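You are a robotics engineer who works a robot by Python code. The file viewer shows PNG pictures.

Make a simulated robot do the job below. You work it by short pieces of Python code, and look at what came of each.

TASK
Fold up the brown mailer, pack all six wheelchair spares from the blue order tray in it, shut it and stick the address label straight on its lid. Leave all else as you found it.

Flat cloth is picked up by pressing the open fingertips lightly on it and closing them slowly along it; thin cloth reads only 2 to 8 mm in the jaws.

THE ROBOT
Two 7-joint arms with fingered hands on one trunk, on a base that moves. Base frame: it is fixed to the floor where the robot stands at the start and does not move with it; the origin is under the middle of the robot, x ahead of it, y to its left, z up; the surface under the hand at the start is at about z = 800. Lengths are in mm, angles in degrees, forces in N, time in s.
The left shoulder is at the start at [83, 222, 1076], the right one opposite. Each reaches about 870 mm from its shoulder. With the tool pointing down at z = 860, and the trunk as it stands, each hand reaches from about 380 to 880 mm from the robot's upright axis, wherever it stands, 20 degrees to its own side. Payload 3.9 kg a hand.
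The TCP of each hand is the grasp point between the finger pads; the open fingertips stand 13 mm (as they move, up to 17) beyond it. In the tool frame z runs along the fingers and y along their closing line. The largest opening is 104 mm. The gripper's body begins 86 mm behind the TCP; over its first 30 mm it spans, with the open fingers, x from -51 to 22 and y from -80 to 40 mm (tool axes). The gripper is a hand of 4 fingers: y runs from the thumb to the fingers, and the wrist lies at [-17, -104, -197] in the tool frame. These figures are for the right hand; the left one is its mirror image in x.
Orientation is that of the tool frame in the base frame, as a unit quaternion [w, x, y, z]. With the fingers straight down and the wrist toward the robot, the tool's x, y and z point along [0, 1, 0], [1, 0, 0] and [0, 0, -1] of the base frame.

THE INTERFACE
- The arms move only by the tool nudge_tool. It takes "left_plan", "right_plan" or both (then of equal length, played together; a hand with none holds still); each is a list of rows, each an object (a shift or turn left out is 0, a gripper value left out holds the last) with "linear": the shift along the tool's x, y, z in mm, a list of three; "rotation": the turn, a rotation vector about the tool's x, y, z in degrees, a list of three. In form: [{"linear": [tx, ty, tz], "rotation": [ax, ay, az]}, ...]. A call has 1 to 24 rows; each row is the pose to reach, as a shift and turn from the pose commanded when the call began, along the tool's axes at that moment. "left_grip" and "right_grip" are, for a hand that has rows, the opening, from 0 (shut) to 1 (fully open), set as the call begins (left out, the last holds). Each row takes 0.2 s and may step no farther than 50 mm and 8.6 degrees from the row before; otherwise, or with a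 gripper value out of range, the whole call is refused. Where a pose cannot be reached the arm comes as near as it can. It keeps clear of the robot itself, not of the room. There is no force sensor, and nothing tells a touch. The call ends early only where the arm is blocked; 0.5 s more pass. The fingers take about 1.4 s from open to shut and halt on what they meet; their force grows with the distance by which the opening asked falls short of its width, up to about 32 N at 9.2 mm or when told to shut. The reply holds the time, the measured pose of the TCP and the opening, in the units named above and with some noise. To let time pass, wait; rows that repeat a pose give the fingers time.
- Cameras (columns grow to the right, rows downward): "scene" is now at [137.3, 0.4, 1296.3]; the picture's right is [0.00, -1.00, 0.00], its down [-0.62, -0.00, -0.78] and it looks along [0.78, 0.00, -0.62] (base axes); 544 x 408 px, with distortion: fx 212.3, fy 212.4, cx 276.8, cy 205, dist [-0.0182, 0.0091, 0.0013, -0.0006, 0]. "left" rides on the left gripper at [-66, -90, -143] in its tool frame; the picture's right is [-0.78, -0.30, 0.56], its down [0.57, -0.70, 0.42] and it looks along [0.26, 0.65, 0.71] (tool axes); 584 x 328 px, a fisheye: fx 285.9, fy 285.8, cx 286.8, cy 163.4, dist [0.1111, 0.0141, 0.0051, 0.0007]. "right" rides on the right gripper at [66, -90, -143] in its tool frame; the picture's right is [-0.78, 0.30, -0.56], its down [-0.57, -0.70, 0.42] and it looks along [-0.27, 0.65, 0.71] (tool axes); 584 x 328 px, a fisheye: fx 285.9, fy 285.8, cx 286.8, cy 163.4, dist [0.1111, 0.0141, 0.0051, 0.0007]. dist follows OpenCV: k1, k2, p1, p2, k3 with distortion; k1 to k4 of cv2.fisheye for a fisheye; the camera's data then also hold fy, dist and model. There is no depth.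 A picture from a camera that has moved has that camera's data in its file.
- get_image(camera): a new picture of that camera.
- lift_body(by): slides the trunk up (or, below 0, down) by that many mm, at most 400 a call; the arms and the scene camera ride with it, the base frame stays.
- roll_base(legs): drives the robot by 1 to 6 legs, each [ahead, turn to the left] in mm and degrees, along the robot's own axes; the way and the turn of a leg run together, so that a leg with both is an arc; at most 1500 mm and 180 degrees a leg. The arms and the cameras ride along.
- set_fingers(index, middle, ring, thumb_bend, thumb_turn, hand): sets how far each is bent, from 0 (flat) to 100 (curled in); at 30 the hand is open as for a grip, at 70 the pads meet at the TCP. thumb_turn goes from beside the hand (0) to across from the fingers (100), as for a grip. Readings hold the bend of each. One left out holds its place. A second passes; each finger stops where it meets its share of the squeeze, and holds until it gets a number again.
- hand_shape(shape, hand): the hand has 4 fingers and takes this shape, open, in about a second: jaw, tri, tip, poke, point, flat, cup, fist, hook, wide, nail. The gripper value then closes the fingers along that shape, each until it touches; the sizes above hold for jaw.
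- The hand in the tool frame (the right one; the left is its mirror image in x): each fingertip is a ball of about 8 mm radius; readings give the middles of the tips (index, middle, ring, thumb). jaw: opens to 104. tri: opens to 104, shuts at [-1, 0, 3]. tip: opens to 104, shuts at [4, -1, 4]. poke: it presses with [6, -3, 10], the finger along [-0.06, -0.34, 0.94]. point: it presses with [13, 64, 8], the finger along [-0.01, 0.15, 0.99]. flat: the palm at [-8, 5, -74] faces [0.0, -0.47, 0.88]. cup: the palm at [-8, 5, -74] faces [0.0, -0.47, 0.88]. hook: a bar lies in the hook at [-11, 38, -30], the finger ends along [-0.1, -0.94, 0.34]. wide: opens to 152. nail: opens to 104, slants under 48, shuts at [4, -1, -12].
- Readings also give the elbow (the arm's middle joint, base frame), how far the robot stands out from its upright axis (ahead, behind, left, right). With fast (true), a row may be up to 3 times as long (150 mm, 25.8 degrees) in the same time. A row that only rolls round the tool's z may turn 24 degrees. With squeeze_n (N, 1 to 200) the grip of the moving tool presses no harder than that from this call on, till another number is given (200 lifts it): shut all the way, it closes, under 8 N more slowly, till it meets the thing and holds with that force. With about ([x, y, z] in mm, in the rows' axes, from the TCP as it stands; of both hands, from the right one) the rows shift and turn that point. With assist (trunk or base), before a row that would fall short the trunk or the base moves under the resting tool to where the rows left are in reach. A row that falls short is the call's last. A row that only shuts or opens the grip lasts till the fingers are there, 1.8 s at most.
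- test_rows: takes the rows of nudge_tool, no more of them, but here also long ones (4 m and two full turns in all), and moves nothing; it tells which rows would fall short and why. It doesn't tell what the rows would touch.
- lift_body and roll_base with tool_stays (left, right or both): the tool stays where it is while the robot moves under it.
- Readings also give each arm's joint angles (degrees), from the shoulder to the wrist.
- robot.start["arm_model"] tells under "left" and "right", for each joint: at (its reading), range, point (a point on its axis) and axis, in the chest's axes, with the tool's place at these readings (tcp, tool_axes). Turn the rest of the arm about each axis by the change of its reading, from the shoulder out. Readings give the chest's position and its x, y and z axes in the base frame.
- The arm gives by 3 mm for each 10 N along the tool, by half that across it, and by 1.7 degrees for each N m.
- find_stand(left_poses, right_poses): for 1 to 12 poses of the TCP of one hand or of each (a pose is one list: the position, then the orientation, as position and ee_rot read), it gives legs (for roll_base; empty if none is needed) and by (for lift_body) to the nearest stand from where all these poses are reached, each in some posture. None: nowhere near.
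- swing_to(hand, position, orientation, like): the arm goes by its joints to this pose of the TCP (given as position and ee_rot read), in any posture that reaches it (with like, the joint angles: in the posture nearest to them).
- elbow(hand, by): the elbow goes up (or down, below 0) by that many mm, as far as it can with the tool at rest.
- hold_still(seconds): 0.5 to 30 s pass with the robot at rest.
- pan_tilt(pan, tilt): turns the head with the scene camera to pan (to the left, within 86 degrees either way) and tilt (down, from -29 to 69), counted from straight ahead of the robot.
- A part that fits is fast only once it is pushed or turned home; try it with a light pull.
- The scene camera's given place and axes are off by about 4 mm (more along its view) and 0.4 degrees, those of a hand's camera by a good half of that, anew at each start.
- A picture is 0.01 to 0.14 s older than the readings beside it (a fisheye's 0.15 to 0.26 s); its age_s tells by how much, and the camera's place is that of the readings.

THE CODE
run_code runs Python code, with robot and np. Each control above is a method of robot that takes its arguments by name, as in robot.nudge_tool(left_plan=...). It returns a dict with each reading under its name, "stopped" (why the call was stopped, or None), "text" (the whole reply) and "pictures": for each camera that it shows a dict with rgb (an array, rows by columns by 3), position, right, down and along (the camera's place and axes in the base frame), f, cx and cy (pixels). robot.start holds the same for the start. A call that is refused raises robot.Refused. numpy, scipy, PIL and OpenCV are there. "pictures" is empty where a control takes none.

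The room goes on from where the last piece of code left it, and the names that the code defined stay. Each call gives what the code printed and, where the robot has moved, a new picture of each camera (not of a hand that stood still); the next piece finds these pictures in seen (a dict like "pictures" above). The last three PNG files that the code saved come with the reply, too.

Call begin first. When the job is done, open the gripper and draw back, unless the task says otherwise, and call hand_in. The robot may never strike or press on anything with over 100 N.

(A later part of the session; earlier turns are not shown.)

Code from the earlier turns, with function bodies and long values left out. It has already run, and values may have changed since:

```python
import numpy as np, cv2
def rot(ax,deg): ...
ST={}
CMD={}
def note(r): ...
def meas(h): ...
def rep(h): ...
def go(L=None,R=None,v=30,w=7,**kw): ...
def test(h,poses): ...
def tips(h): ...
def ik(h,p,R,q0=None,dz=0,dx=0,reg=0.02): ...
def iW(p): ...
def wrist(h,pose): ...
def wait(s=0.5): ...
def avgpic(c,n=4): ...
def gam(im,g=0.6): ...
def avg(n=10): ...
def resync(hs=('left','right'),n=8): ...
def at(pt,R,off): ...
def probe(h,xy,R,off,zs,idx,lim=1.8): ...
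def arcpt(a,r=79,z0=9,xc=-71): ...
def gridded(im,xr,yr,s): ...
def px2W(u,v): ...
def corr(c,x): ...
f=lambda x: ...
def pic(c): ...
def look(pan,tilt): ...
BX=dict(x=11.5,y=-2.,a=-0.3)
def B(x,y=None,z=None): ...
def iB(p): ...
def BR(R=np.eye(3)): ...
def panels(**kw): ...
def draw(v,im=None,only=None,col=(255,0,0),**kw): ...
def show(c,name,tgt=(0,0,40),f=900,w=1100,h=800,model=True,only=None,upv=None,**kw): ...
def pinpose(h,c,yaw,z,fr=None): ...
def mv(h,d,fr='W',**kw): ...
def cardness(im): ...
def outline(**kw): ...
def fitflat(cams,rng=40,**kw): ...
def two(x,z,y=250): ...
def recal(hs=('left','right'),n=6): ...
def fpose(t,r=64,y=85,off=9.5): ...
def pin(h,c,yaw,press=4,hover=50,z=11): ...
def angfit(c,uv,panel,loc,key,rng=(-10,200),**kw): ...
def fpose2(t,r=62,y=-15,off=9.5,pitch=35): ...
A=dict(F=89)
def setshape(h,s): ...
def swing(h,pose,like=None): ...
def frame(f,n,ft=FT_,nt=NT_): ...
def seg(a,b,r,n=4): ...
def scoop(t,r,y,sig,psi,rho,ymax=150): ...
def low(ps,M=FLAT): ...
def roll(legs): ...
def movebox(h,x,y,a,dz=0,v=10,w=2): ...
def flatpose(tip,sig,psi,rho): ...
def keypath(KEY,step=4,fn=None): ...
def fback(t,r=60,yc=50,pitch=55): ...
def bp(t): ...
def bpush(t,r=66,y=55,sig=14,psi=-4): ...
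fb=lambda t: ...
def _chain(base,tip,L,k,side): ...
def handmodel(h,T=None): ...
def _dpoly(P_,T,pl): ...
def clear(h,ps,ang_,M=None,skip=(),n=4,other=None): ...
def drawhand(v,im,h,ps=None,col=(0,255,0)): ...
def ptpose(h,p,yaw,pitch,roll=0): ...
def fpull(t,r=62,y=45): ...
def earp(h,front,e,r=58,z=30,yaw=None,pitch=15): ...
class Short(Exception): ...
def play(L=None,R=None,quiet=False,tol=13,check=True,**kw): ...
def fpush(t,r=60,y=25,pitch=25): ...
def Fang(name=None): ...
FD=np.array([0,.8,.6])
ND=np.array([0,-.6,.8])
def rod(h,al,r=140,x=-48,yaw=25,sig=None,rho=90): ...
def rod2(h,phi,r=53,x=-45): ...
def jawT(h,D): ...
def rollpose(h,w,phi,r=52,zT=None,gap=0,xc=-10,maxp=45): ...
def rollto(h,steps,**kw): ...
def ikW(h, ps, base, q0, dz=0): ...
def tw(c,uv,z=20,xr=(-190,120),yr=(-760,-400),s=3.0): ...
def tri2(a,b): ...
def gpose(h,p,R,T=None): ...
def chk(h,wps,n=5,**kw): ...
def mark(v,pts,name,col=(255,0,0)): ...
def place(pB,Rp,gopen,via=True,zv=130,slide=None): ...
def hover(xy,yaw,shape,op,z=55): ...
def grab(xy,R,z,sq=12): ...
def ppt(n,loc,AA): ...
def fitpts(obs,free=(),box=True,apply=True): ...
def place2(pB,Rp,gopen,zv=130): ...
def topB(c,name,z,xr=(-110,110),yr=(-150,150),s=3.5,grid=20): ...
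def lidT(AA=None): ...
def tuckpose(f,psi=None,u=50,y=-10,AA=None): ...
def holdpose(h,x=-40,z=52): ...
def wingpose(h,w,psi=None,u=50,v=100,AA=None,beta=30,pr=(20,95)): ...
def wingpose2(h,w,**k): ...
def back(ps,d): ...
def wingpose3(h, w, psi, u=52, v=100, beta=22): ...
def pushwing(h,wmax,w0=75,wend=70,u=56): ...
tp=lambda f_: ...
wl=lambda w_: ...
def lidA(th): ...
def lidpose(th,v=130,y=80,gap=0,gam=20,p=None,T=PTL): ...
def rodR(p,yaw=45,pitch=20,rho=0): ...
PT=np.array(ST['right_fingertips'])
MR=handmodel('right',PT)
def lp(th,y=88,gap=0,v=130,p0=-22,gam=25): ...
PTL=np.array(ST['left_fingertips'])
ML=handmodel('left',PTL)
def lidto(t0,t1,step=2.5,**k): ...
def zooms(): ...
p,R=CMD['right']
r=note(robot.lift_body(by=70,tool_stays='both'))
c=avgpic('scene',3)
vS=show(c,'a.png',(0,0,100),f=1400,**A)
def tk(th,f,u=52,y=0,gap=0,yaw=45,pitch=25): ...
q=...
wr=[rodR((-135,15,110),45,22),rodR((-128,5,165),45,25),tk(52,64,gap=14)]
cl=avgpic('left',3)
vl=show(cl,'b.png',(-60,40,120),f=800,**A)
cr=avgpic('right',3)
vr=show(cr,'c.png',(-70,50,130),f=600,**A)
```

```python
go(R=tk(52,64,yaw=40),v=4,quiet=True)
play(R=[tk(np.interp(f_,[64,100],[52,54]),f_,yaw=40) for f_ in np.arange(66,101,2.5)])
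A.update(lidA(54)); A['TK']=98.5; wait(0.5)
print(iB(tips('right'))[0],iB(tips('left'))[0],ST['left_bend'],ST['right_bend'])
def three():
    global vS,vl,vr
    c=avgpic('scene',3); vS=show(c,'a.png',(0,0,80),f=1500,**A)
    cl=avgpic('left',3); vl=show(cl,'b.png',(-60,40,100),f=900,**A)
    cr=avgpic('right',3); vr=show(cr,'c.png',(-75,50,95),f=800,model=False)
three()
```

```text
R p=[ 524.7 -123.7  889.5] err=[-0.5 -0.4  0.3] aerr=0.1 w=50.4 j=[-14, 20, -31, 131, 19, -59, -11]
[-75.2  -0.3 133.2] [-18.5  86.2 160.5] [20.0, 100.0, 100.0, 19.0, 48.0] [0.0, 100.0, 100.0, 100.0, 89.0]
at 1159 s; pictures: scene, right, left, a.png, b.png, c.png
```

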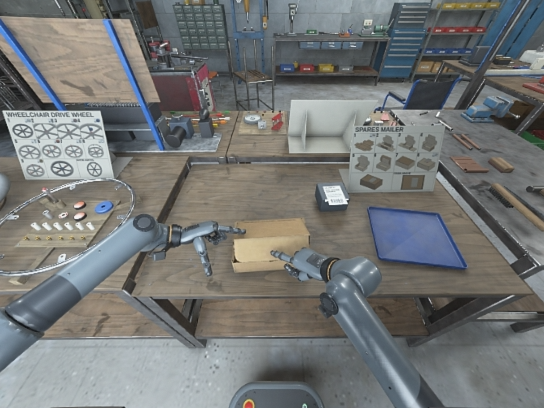

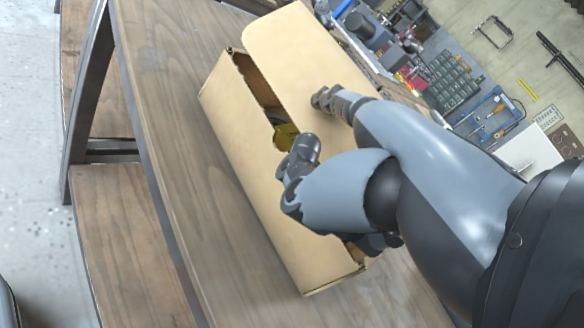

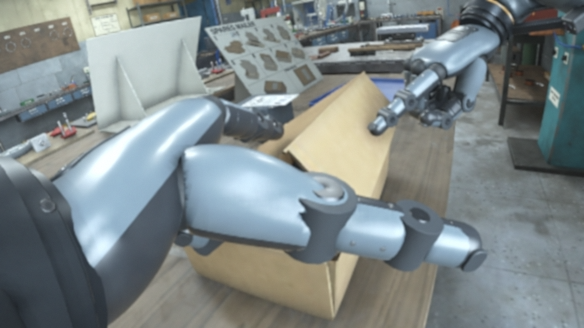

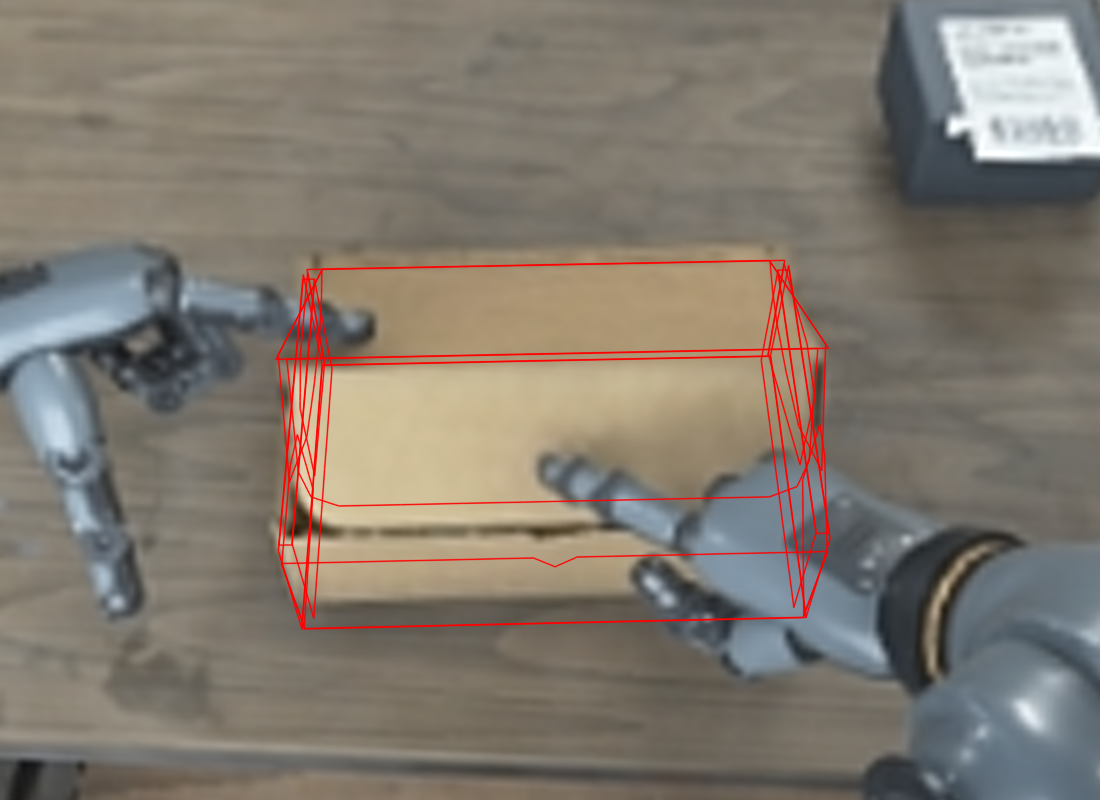

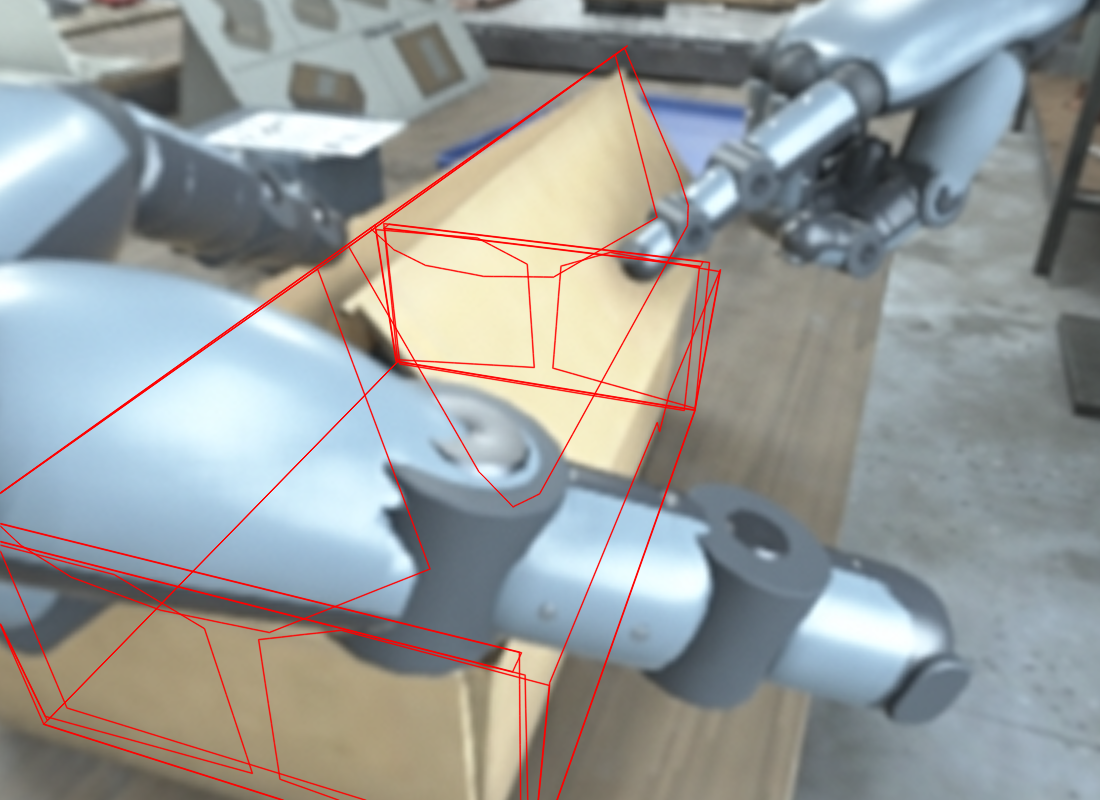

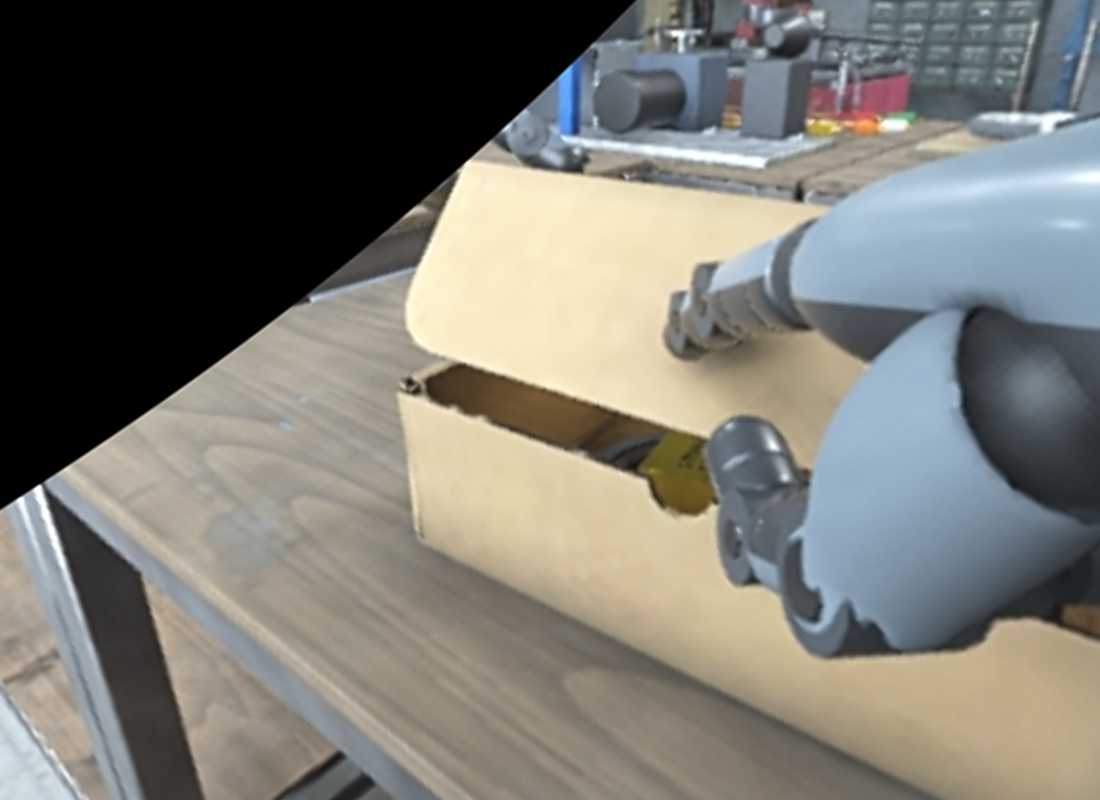

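```python
fitpts([(vS,(297,603),None,(-80,126,1)),(vS,(272,524),None,(-84,126,80)),(vS,(313,258),None,(85,126,82)),(vS,(783,246),None,(85,-126,82)),
 (vl,(346,305),'LID',(158,117)),(vl,(630,68),'LID',(158,-117)),(vr,(399,391),None,(-84,126,80)),(vr,(421,541),None,(-80,126,1)),(vr,(468,161),'LID',(158,112)),(vr,(432,353),'TK',(73,96)),(vS,(335,533),'TK',(73,96))],free=('LID','TK'))
print('theta',A['LID']+A['B']-90,iB(tips('right'))[0],iB(tips('left'))[0])
show(pic('left'),'b.png',(-60,40,100),f=900,**A); show(pic('right'),'c.png',(-75,50,95),f=800,**A)
def backstop(gap=0,y=88,z=66,gam=25,p=-18):
    p=np.radians(p); g=np.radians(gam); ev=np.array([0,0,1.]); ey=np.array([0,1.,0]); en=np.array([-1.,0,0])
    f=(-ey*np.cos(g)-ev*np.sin(g))*np.cos(p)+en*np.sin(p)
    return at(B(95+gap,y,z),BR(frame(f,en,FD,ND)),PTL[0])
for gam in (25,40):
  for p in (-18,-28):
    ps=backstop(gam=gam,p=p); print(gam,p,iW(wrist('left',ps)),ik('left',*ps),clear('left',ps,A,M=ML,skip=[('B','idxT')]))
```

```text
fit [-77.6 -17.6   1.4  62.3  83.5] res [3.2 6.  3.6 2.9 3.3 4.  4.1 1.1 2.  1.3 2.2]
theta 59.349368239908245 [-84.2  -1.6 133.2] [-28.7  85.7 160.5]
25 -18 [-21.3 318.7 147.9] (array([ 40.4,  31.8, -28.9,  44.2, 114.1, -75.4,  -9. ]), 0.042500169758966214) [(4, 'SL', 'midP'), (6, 'EBL', 'midP'), (8, 'LID', 'idxT'), (10, 'B', 'midP')]
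25 -28 [-65.4 309.3 144. ] (array([ 29.5,  38.7, -31.1,  65. , 116.7, -58.2,  -3.2]), 0.014424356471519054) [(0, 'SL', 'midP'), (2, 'EBL', 'midP'), (6, 'IL', 'midP'), (8, 'LID', 'idxT')]
40 -18 [-20.5 289.2 209. ] (array([ 39.3,  41.1, -39.1,  65.4, 105.6, -65.9,   9.2]), 0.015153547614503379) [(3, 'SL', 'midP'), (3, 'TL', 'midP'), (4, 'EBL', 'midP'), (8, 'LID', 'idxT')]
40 -28 [-64.7 281.  203.1] (array([ 31. ,  46.2, -39.1,  80.3, 100.3, -51.2,  16.4]), 0.011973315129447612) [(0, 'SL', 'midP'), (1, 'EBL', 'midP'), (1, 'TL', 'midP'), (6, 'IL', 'midP')]
at 1159 s; pictures: b.png, c.png
```

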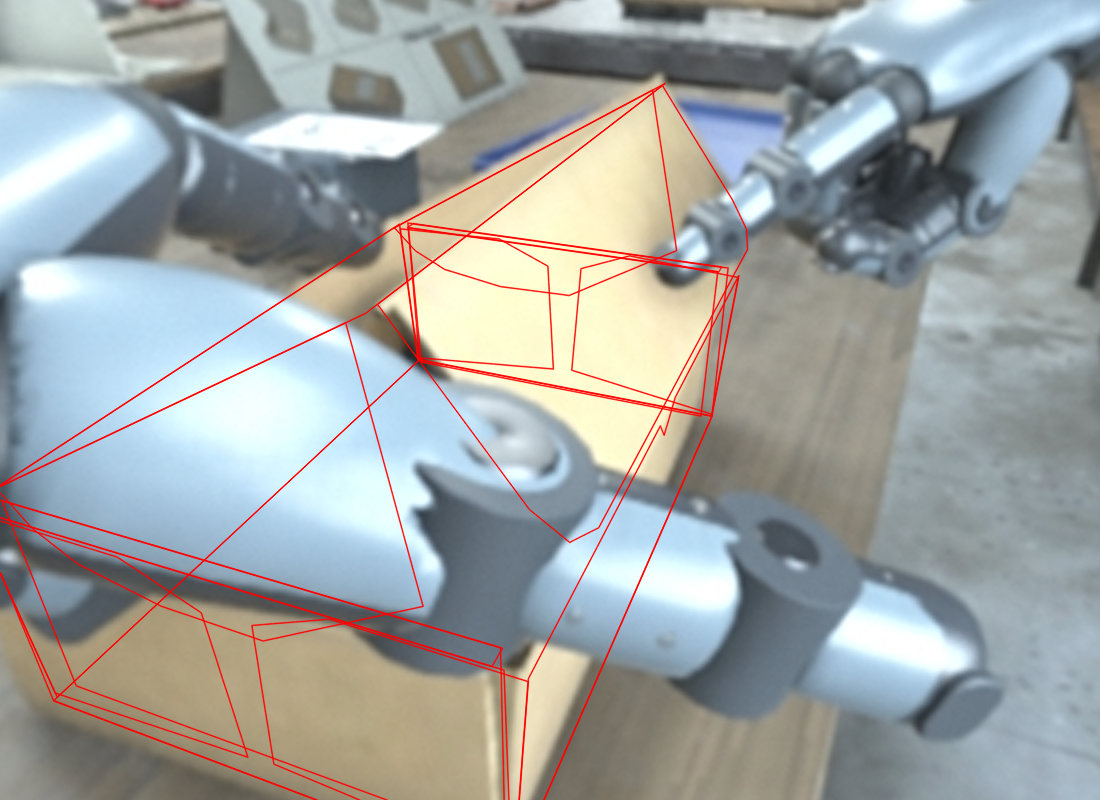

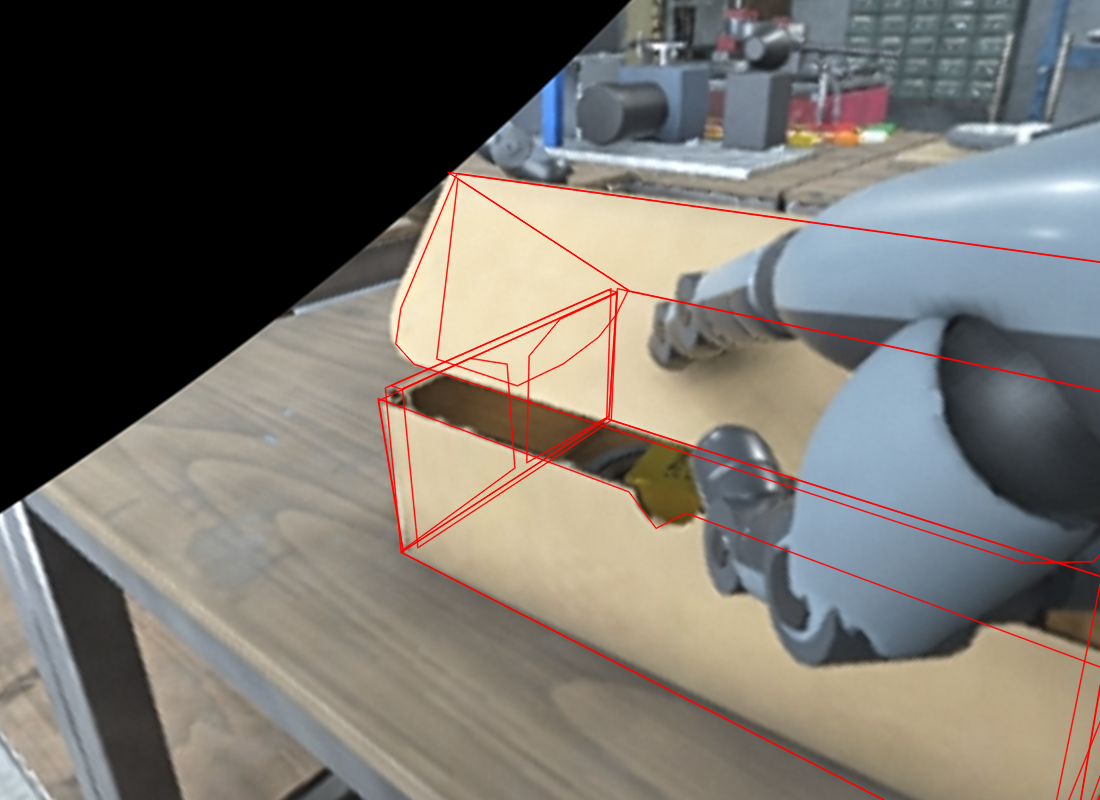

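```python
A['F']=89
p,R=CMD['left']; nout=BR()@np.array([0.52,0,0.86])
go(L=(p+nout*6,R),v=2,quiet=True); go(L=(p+nout*22,R),v=5); wait(0.5)
cr=avgpic('right',2); vr=show(cr,'a.png',(-75,50,95),f=800,**A)
bs=lambda gap,z=66,y=96: backstop(gap=gap,y=y,z=z,gam=40,p=-18)
wl_=[bs(10,z=165,y=115),bs(22,z=110,y=105),bs(14)]
print(chk('left',wl_),test('left',wl_)[:200])
```

```text
L p=[559.9 103.4 945.3] err=[0.  0.  0.8] aerr=0.2 w=136.7 j=[11, 58, -22, 107, 114, -49, -32]
(12, 'B', 'midP') every row is in reach
left fingertips at the last pose, as now bent (base frame): [[726.0, 99.0, 866.0], [675.0, 172.0, 904.0], [671.0, 188.0, 893.0], [621.0, 112.0, 975.0]]
at 1162 s; pictures: scene, right, left, a.png
```

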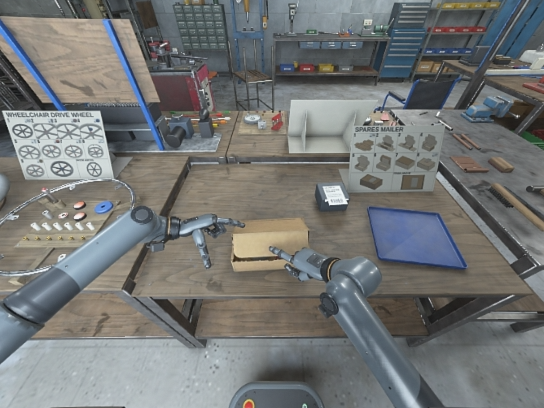

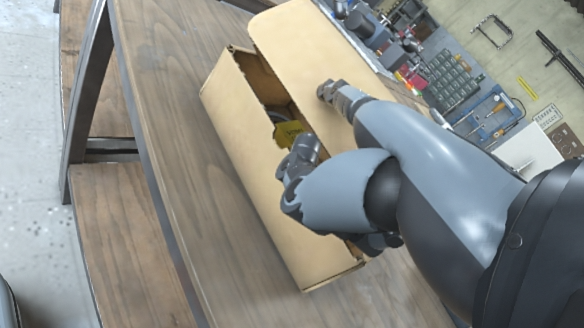

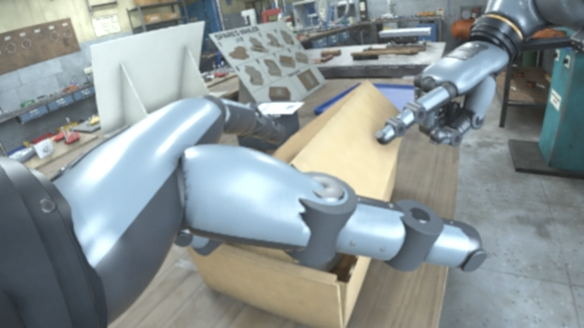

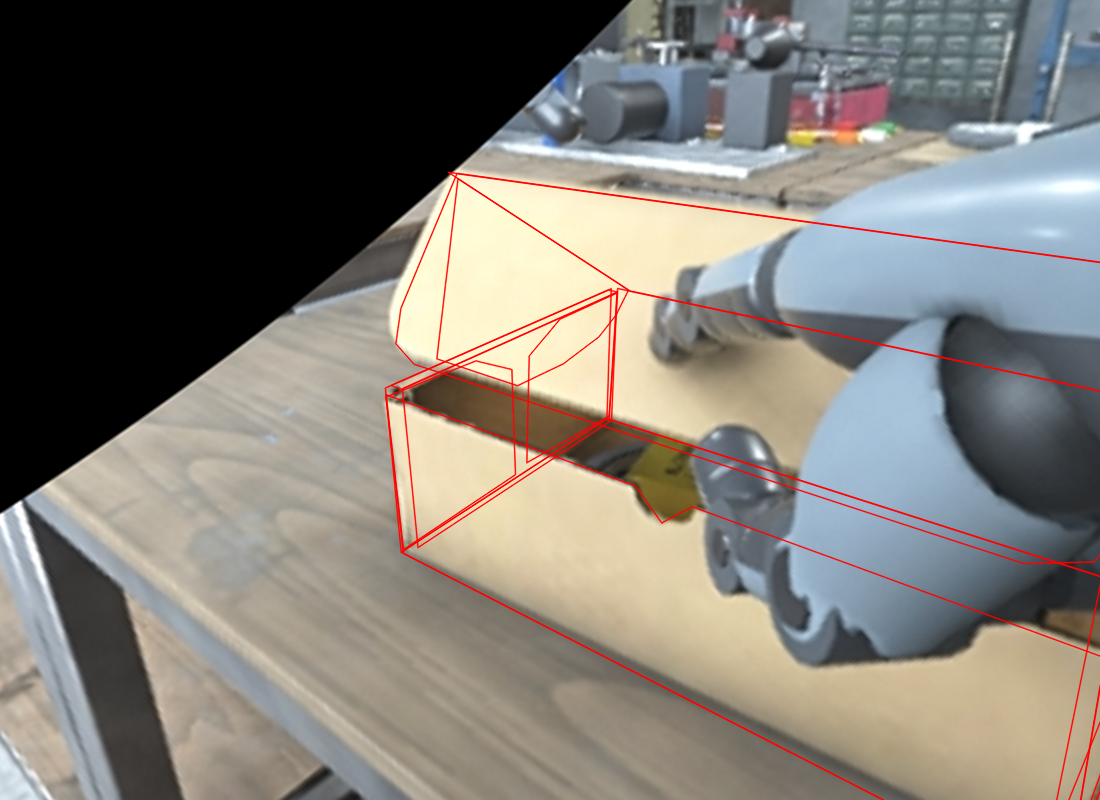

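```python
go(L=wl_,v=20); wait(0.5)
cl=avgpic('left',2); vl=show(cl,'a.png',(60,90,70),f=700,**A); print(iB(tips('left'))[0],iB(tips('right'))[0],ST['right_bend'])
c=avgpic('scene',3); vS=show(c,'b.png',(0,0,80),f=1500,**A)
```

```text
L p=[658.1 119.9 880.8] err=[-1.6 -2.3  0.8] aerr=0.4 w=136.7 j=[42, 40, -40, 60, 108, -67, 6]
[107.8  93.5  67.1] [-84.7  -4.5 129.6] [2.0, 100.0, 100.0, 100.0, 89.0]
at 1167 s; pictures: scene, right, left, a.png, b.png
```

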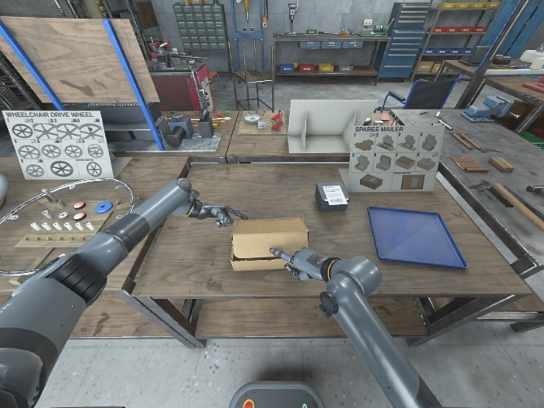

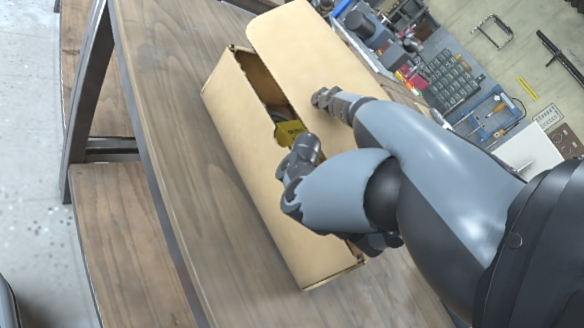

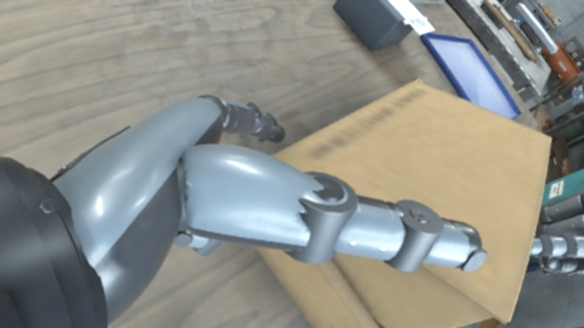

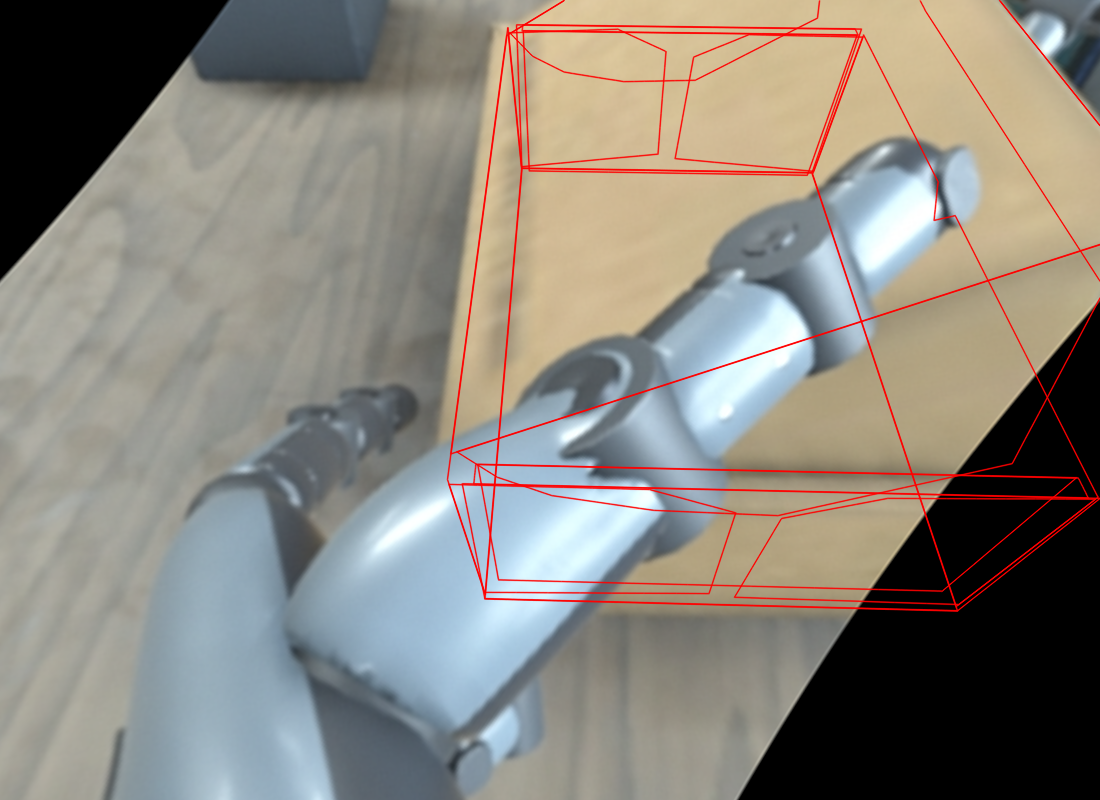

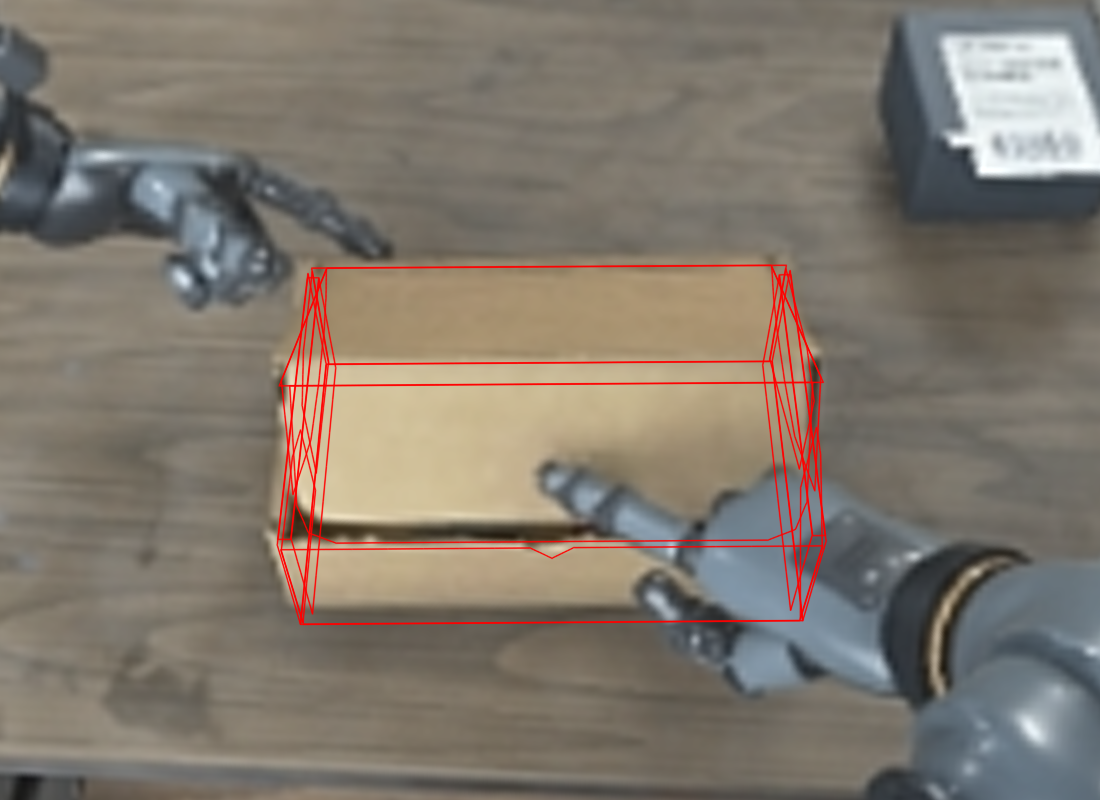

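```python
go(L=bs(2.5),v=3); print(iB(tips('left'))[0],ST['left_bend'])
p,R=CMD['right']; go(R=(p+BR()@[12,0,-3],R),v=2); wait(0.5)
print(iB(tips('left'))[0],ST['left_bend'],iB(tips('right'))[0],ST['right_bend'])
def three2():
    global vS,vl,vr,cl,cr
    c=avgpic('scene',3); vS=show(c,'a.png',(0,0,80),f=1500,**A)
    cl=avgpic('left',3); vl=show(cl,'b.png',(0,40,100),f=500,**A)
    cr=avgpic('right',3); vr=show(cr,'c.png',(-75,50,95),f=800,**A)
three2()
```

```text
L p=[649.3 118.8 881.3] err=[ 0.7 -0.6  1.3] aerr=0.4 w=137.4 j=[40, 42, -40, 64, 108, -66, 8]
[99.4 94.  67.3] [23.0, 100.0, 100.0, 19.0, 48.0]
R p=[ 535.7 -120.6  885.5] err=[-1.2 -0.2 -0.7] aerr=0.3 w=49.1 j=[-13, 19, -30, 128, 20, -59, -12]
[98.8 92.9 66.6] [22.0, 100.0, 100.0, 19.0, 48.0] [-70.6   1.1 140. ] [0.0, 100.0, 100.0, 100.0, 89.0]
at 1170 s; pictures: scene, right, left, a.png, b.png, c.png
```

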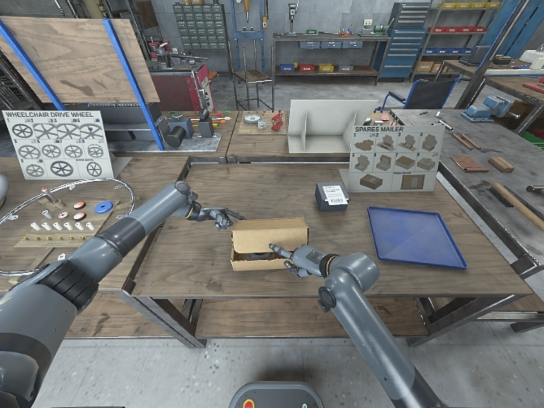

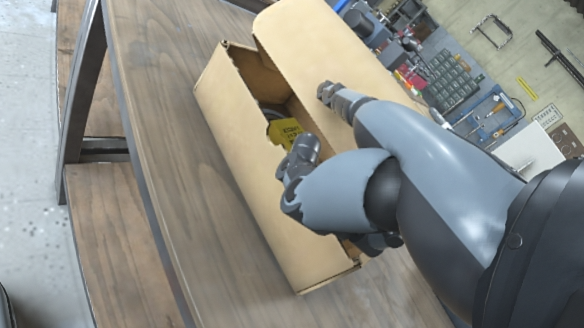

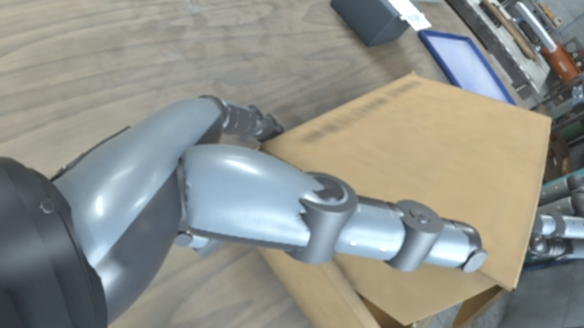

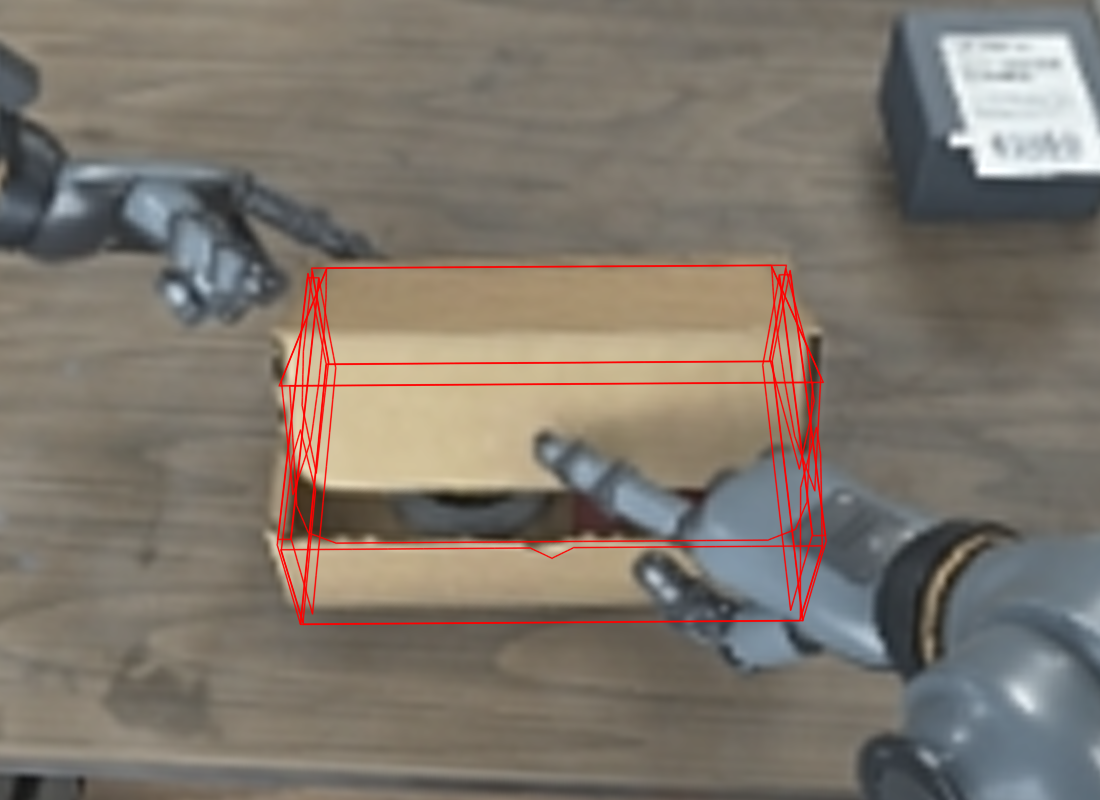

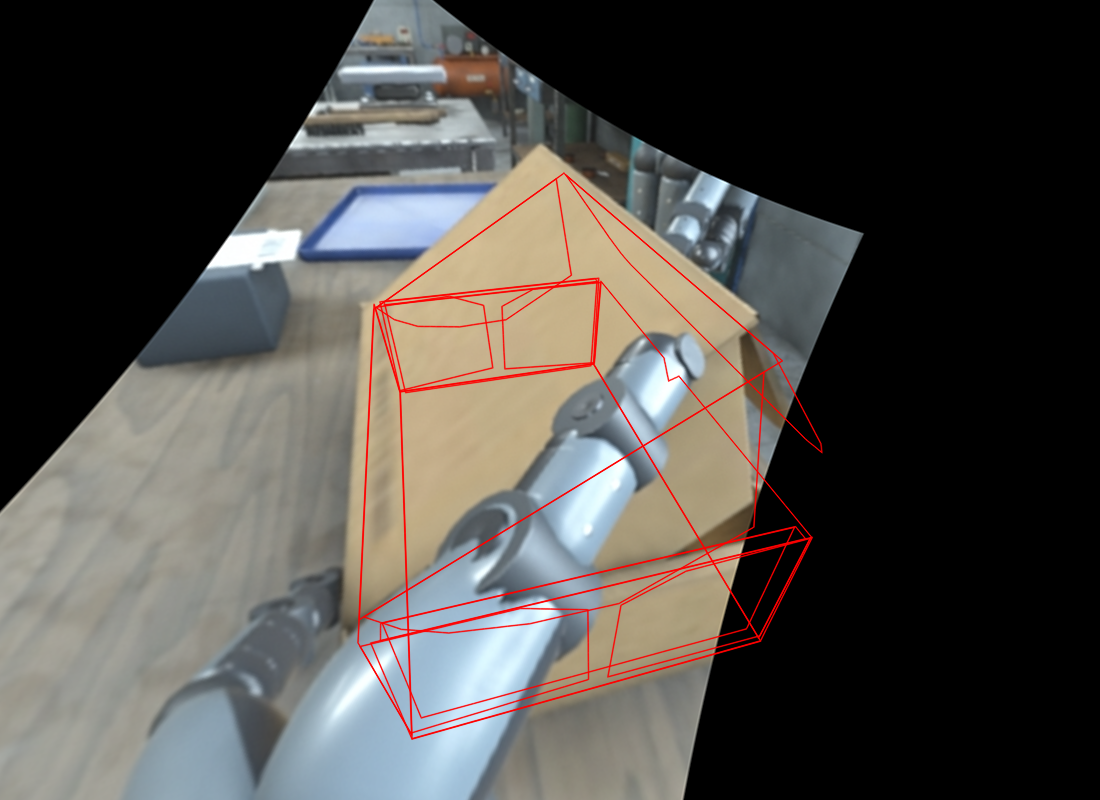

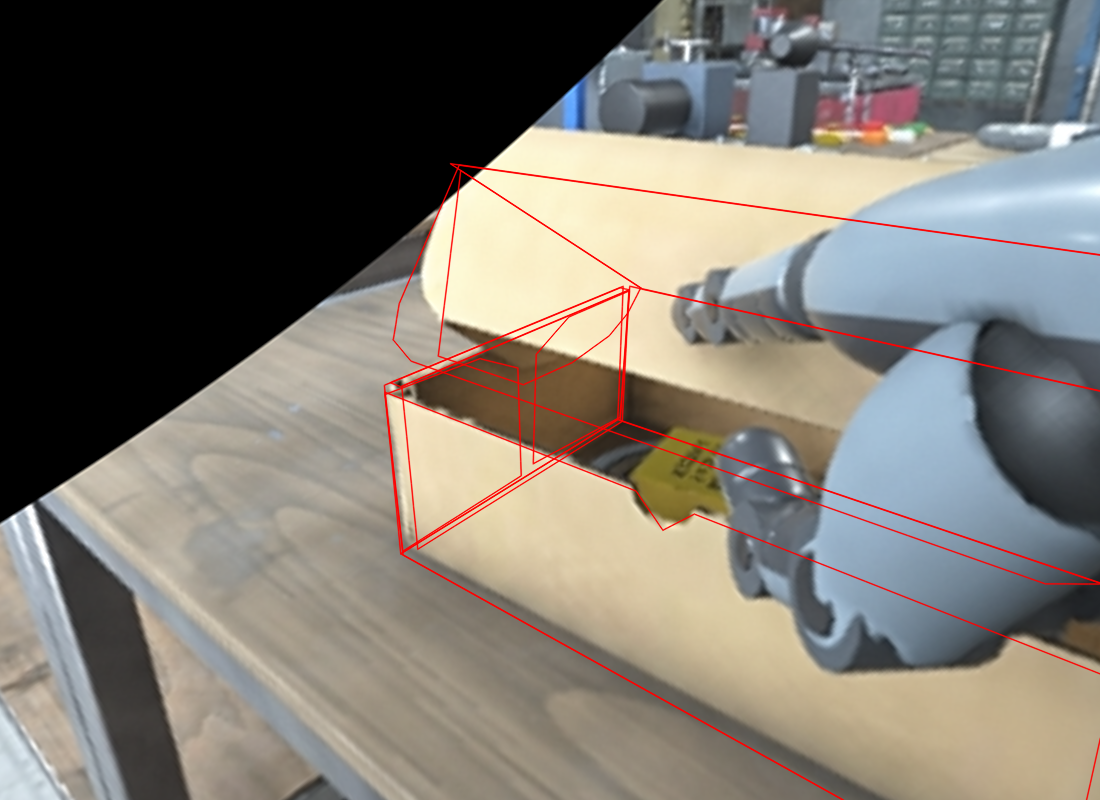

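```python
print(ST['right_fingertips'][0])
p,R=CMD['right']; go(R=(p+BR()@[-1,0,-18],R),v=2); wait(0.5)
print(ST['right_fingertips'][0],iB(tips('left'))[0],ST['left_bend'],iB(tips('right'))[0],ST['right_bend'])
p_=iW(B(4.5,0,0)); BX.update(x=p_[0],y=p_[1]); A.update(F=86,TK=96); A.update(lidA(57))
three2()
```

```text
[17.7, 101.3, -34.0]
R p=[ 535.7 -120.   868.2] err=[-0.2  0.6 -0. ] aerr=0.3 w=50.1 j=[-13, 20, -31, 126, 20, -56, -13]
[17.5, 100.9, -30.7] [98.8 93.3 66.7] [21.0, 100.0, 100.0, 19.0, 48.0] [-70.2   2.1 119. ] [0.0, 100.0, 100.0, 100.0, 89.0]
at 1173 s; pictures: scene, right, a.png, b.png, c.png
```

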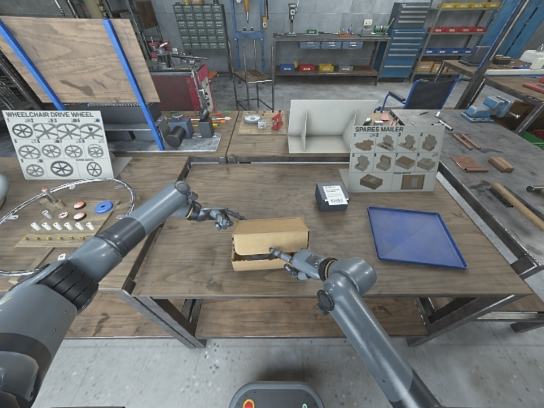

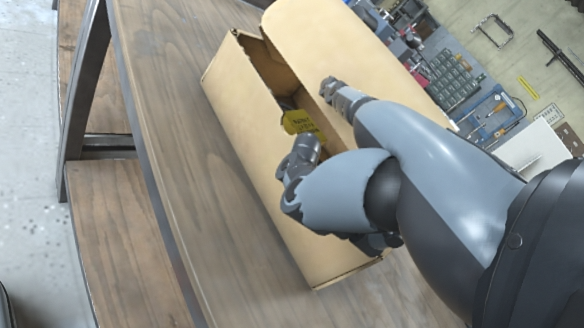

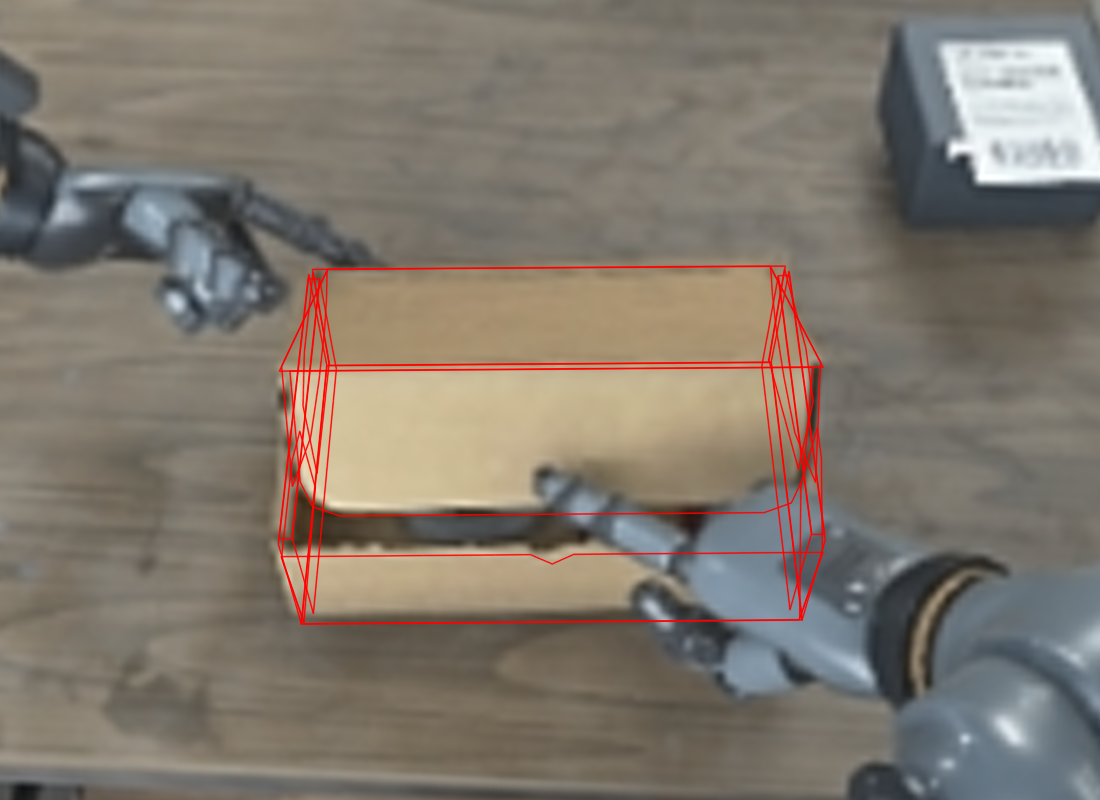

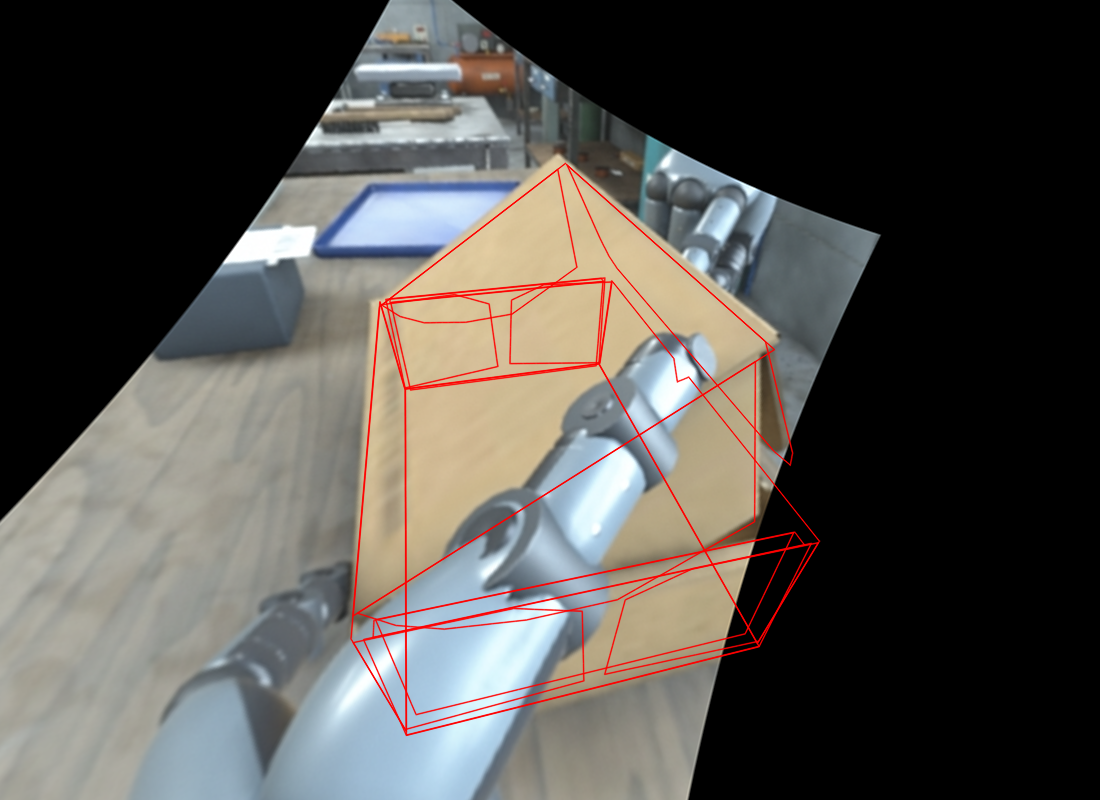

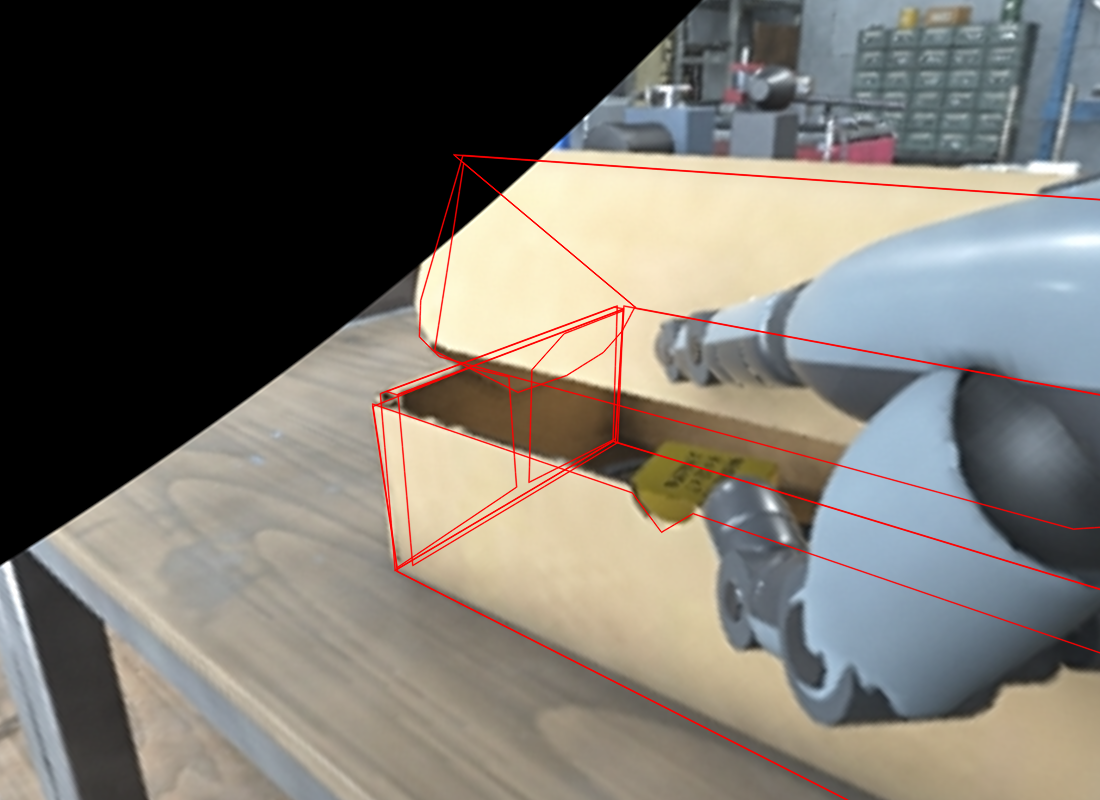

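```python
p,R=meas('left')
print(iB(tips('left')))
for T_ in [(-103.4,-44.3,-63.2),(-83.7,-60.4,-34.7),(-74.7,-64.4,-29.6),(-51.2,-33.5,-3.4),(0,-60,1),(0,-43,3)]:
    P_=iB(p+R@T_); o,F_=lidT(); print(T_,P_,'lid v,y,n',(P_-o-[0,0,3])@F_)
def lrot(a,ps0,c):
    Rr=BR(rot('y',-a))@BR().T; return (c+Rr@(ps0[0]-c),Rr@ps0[1])
c0=tips('left')[0]; q=None
for a in (0,10,20,30,40):
    ps=lrot(a,CMD['left'],c0); q,e=ik('left',*ps,q0=q); print(a,iB(ps[0]+ps[1]@ST['left_fingertips'][3]),iW(wrist('left',ps)),q.round(),round(e,1),clear('left',ps,A,skip=[('B','idxT'),('LID','idxT')]))
```

```text
[[ 94.3  93.3  66.7]
 [ 60.4 176.8 104.3]
 [ 60.9 193.6  93.1]
 [ -6.6 132.9 174.6]]
(-103.4, -44.3, -63.2) [ 33.8 124.8 209.5] lid v,y,n [112.3 124.8 -76.8]
(-83.7, -60.4, -34.7) [  4.3 126.3 185.2] lid v,y,n [123.8 126.3 -40.4]
(-74.7, -64.4, -29.6) [ -1.9 130.6 177. ] lid v,y,n [124.5 130.6 -30.2]
(-51.2, -33.5, -3.4) [  8.6 115.5 134. ] lid v,y,n [ 92.2 115.5   0.2]
(0, -60, 1) [-15.7 157.  101.9] lid v,y,n [ 95.2 157.   40.4]
(0, -43, 3) [ -2.8 148.3  94.6] lid v,y,n [ 80.5 148.3  39.4]
0 [ -5.9 134.2 174.2] [-18.2 297.2 209. ] [ 41.  42. -40.  64. 108. -66.   8.] 0.0 [(11, 'SL', 'midP'), (11, 'TL', 'midP'), (12, 'B', 'idxM'), (12, 'EBL', 'midP')]
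10 [-23.1 134.2 155.2] [-42.4 296.6 201.3] [ 35.  44. -39.  72. 106. -58.   3.] 0.0 [(8, 'LID', 'thT'), (8, 'WL', 'thT'), (10, 'B', 'idxM'), (11, 'SL', 'midP')]
20 [-36.7 134.2 133.4] [-65.  296.1 189.6] [ 30.  45. -37.  77. 103. -50.  -4.] 0.0 [(6, 'WL', 'thT'), (8, 'B', 'idxM'), (8, 'LID', 'idxM'), (11, 'SL', 'midP')]
30 [-46.2 134.2 109.7] [-85.1 295.6 174.1] [ 26.  45. -35.  80. 102. -43. -13.] 0.0 [(5, 'B', 'idxM'), (5, 'LID', 'idxM'), (5, 'WL', 'thT'), (10, 'EBL', 'idxM')]
40 [-51.6 134.2  84.6] [-102.2  295.1  155.4] [ 22.  43. -32.  81. 103. -38. -24.] 0.0 [(-1, 'SL', 'thT'), (-1, 'TL', 'thT'), (1, 'EFL', 'thT'), (3, 'B', 'idxM')]
at 1173 s; pictures: none, as the robot has not moved
```

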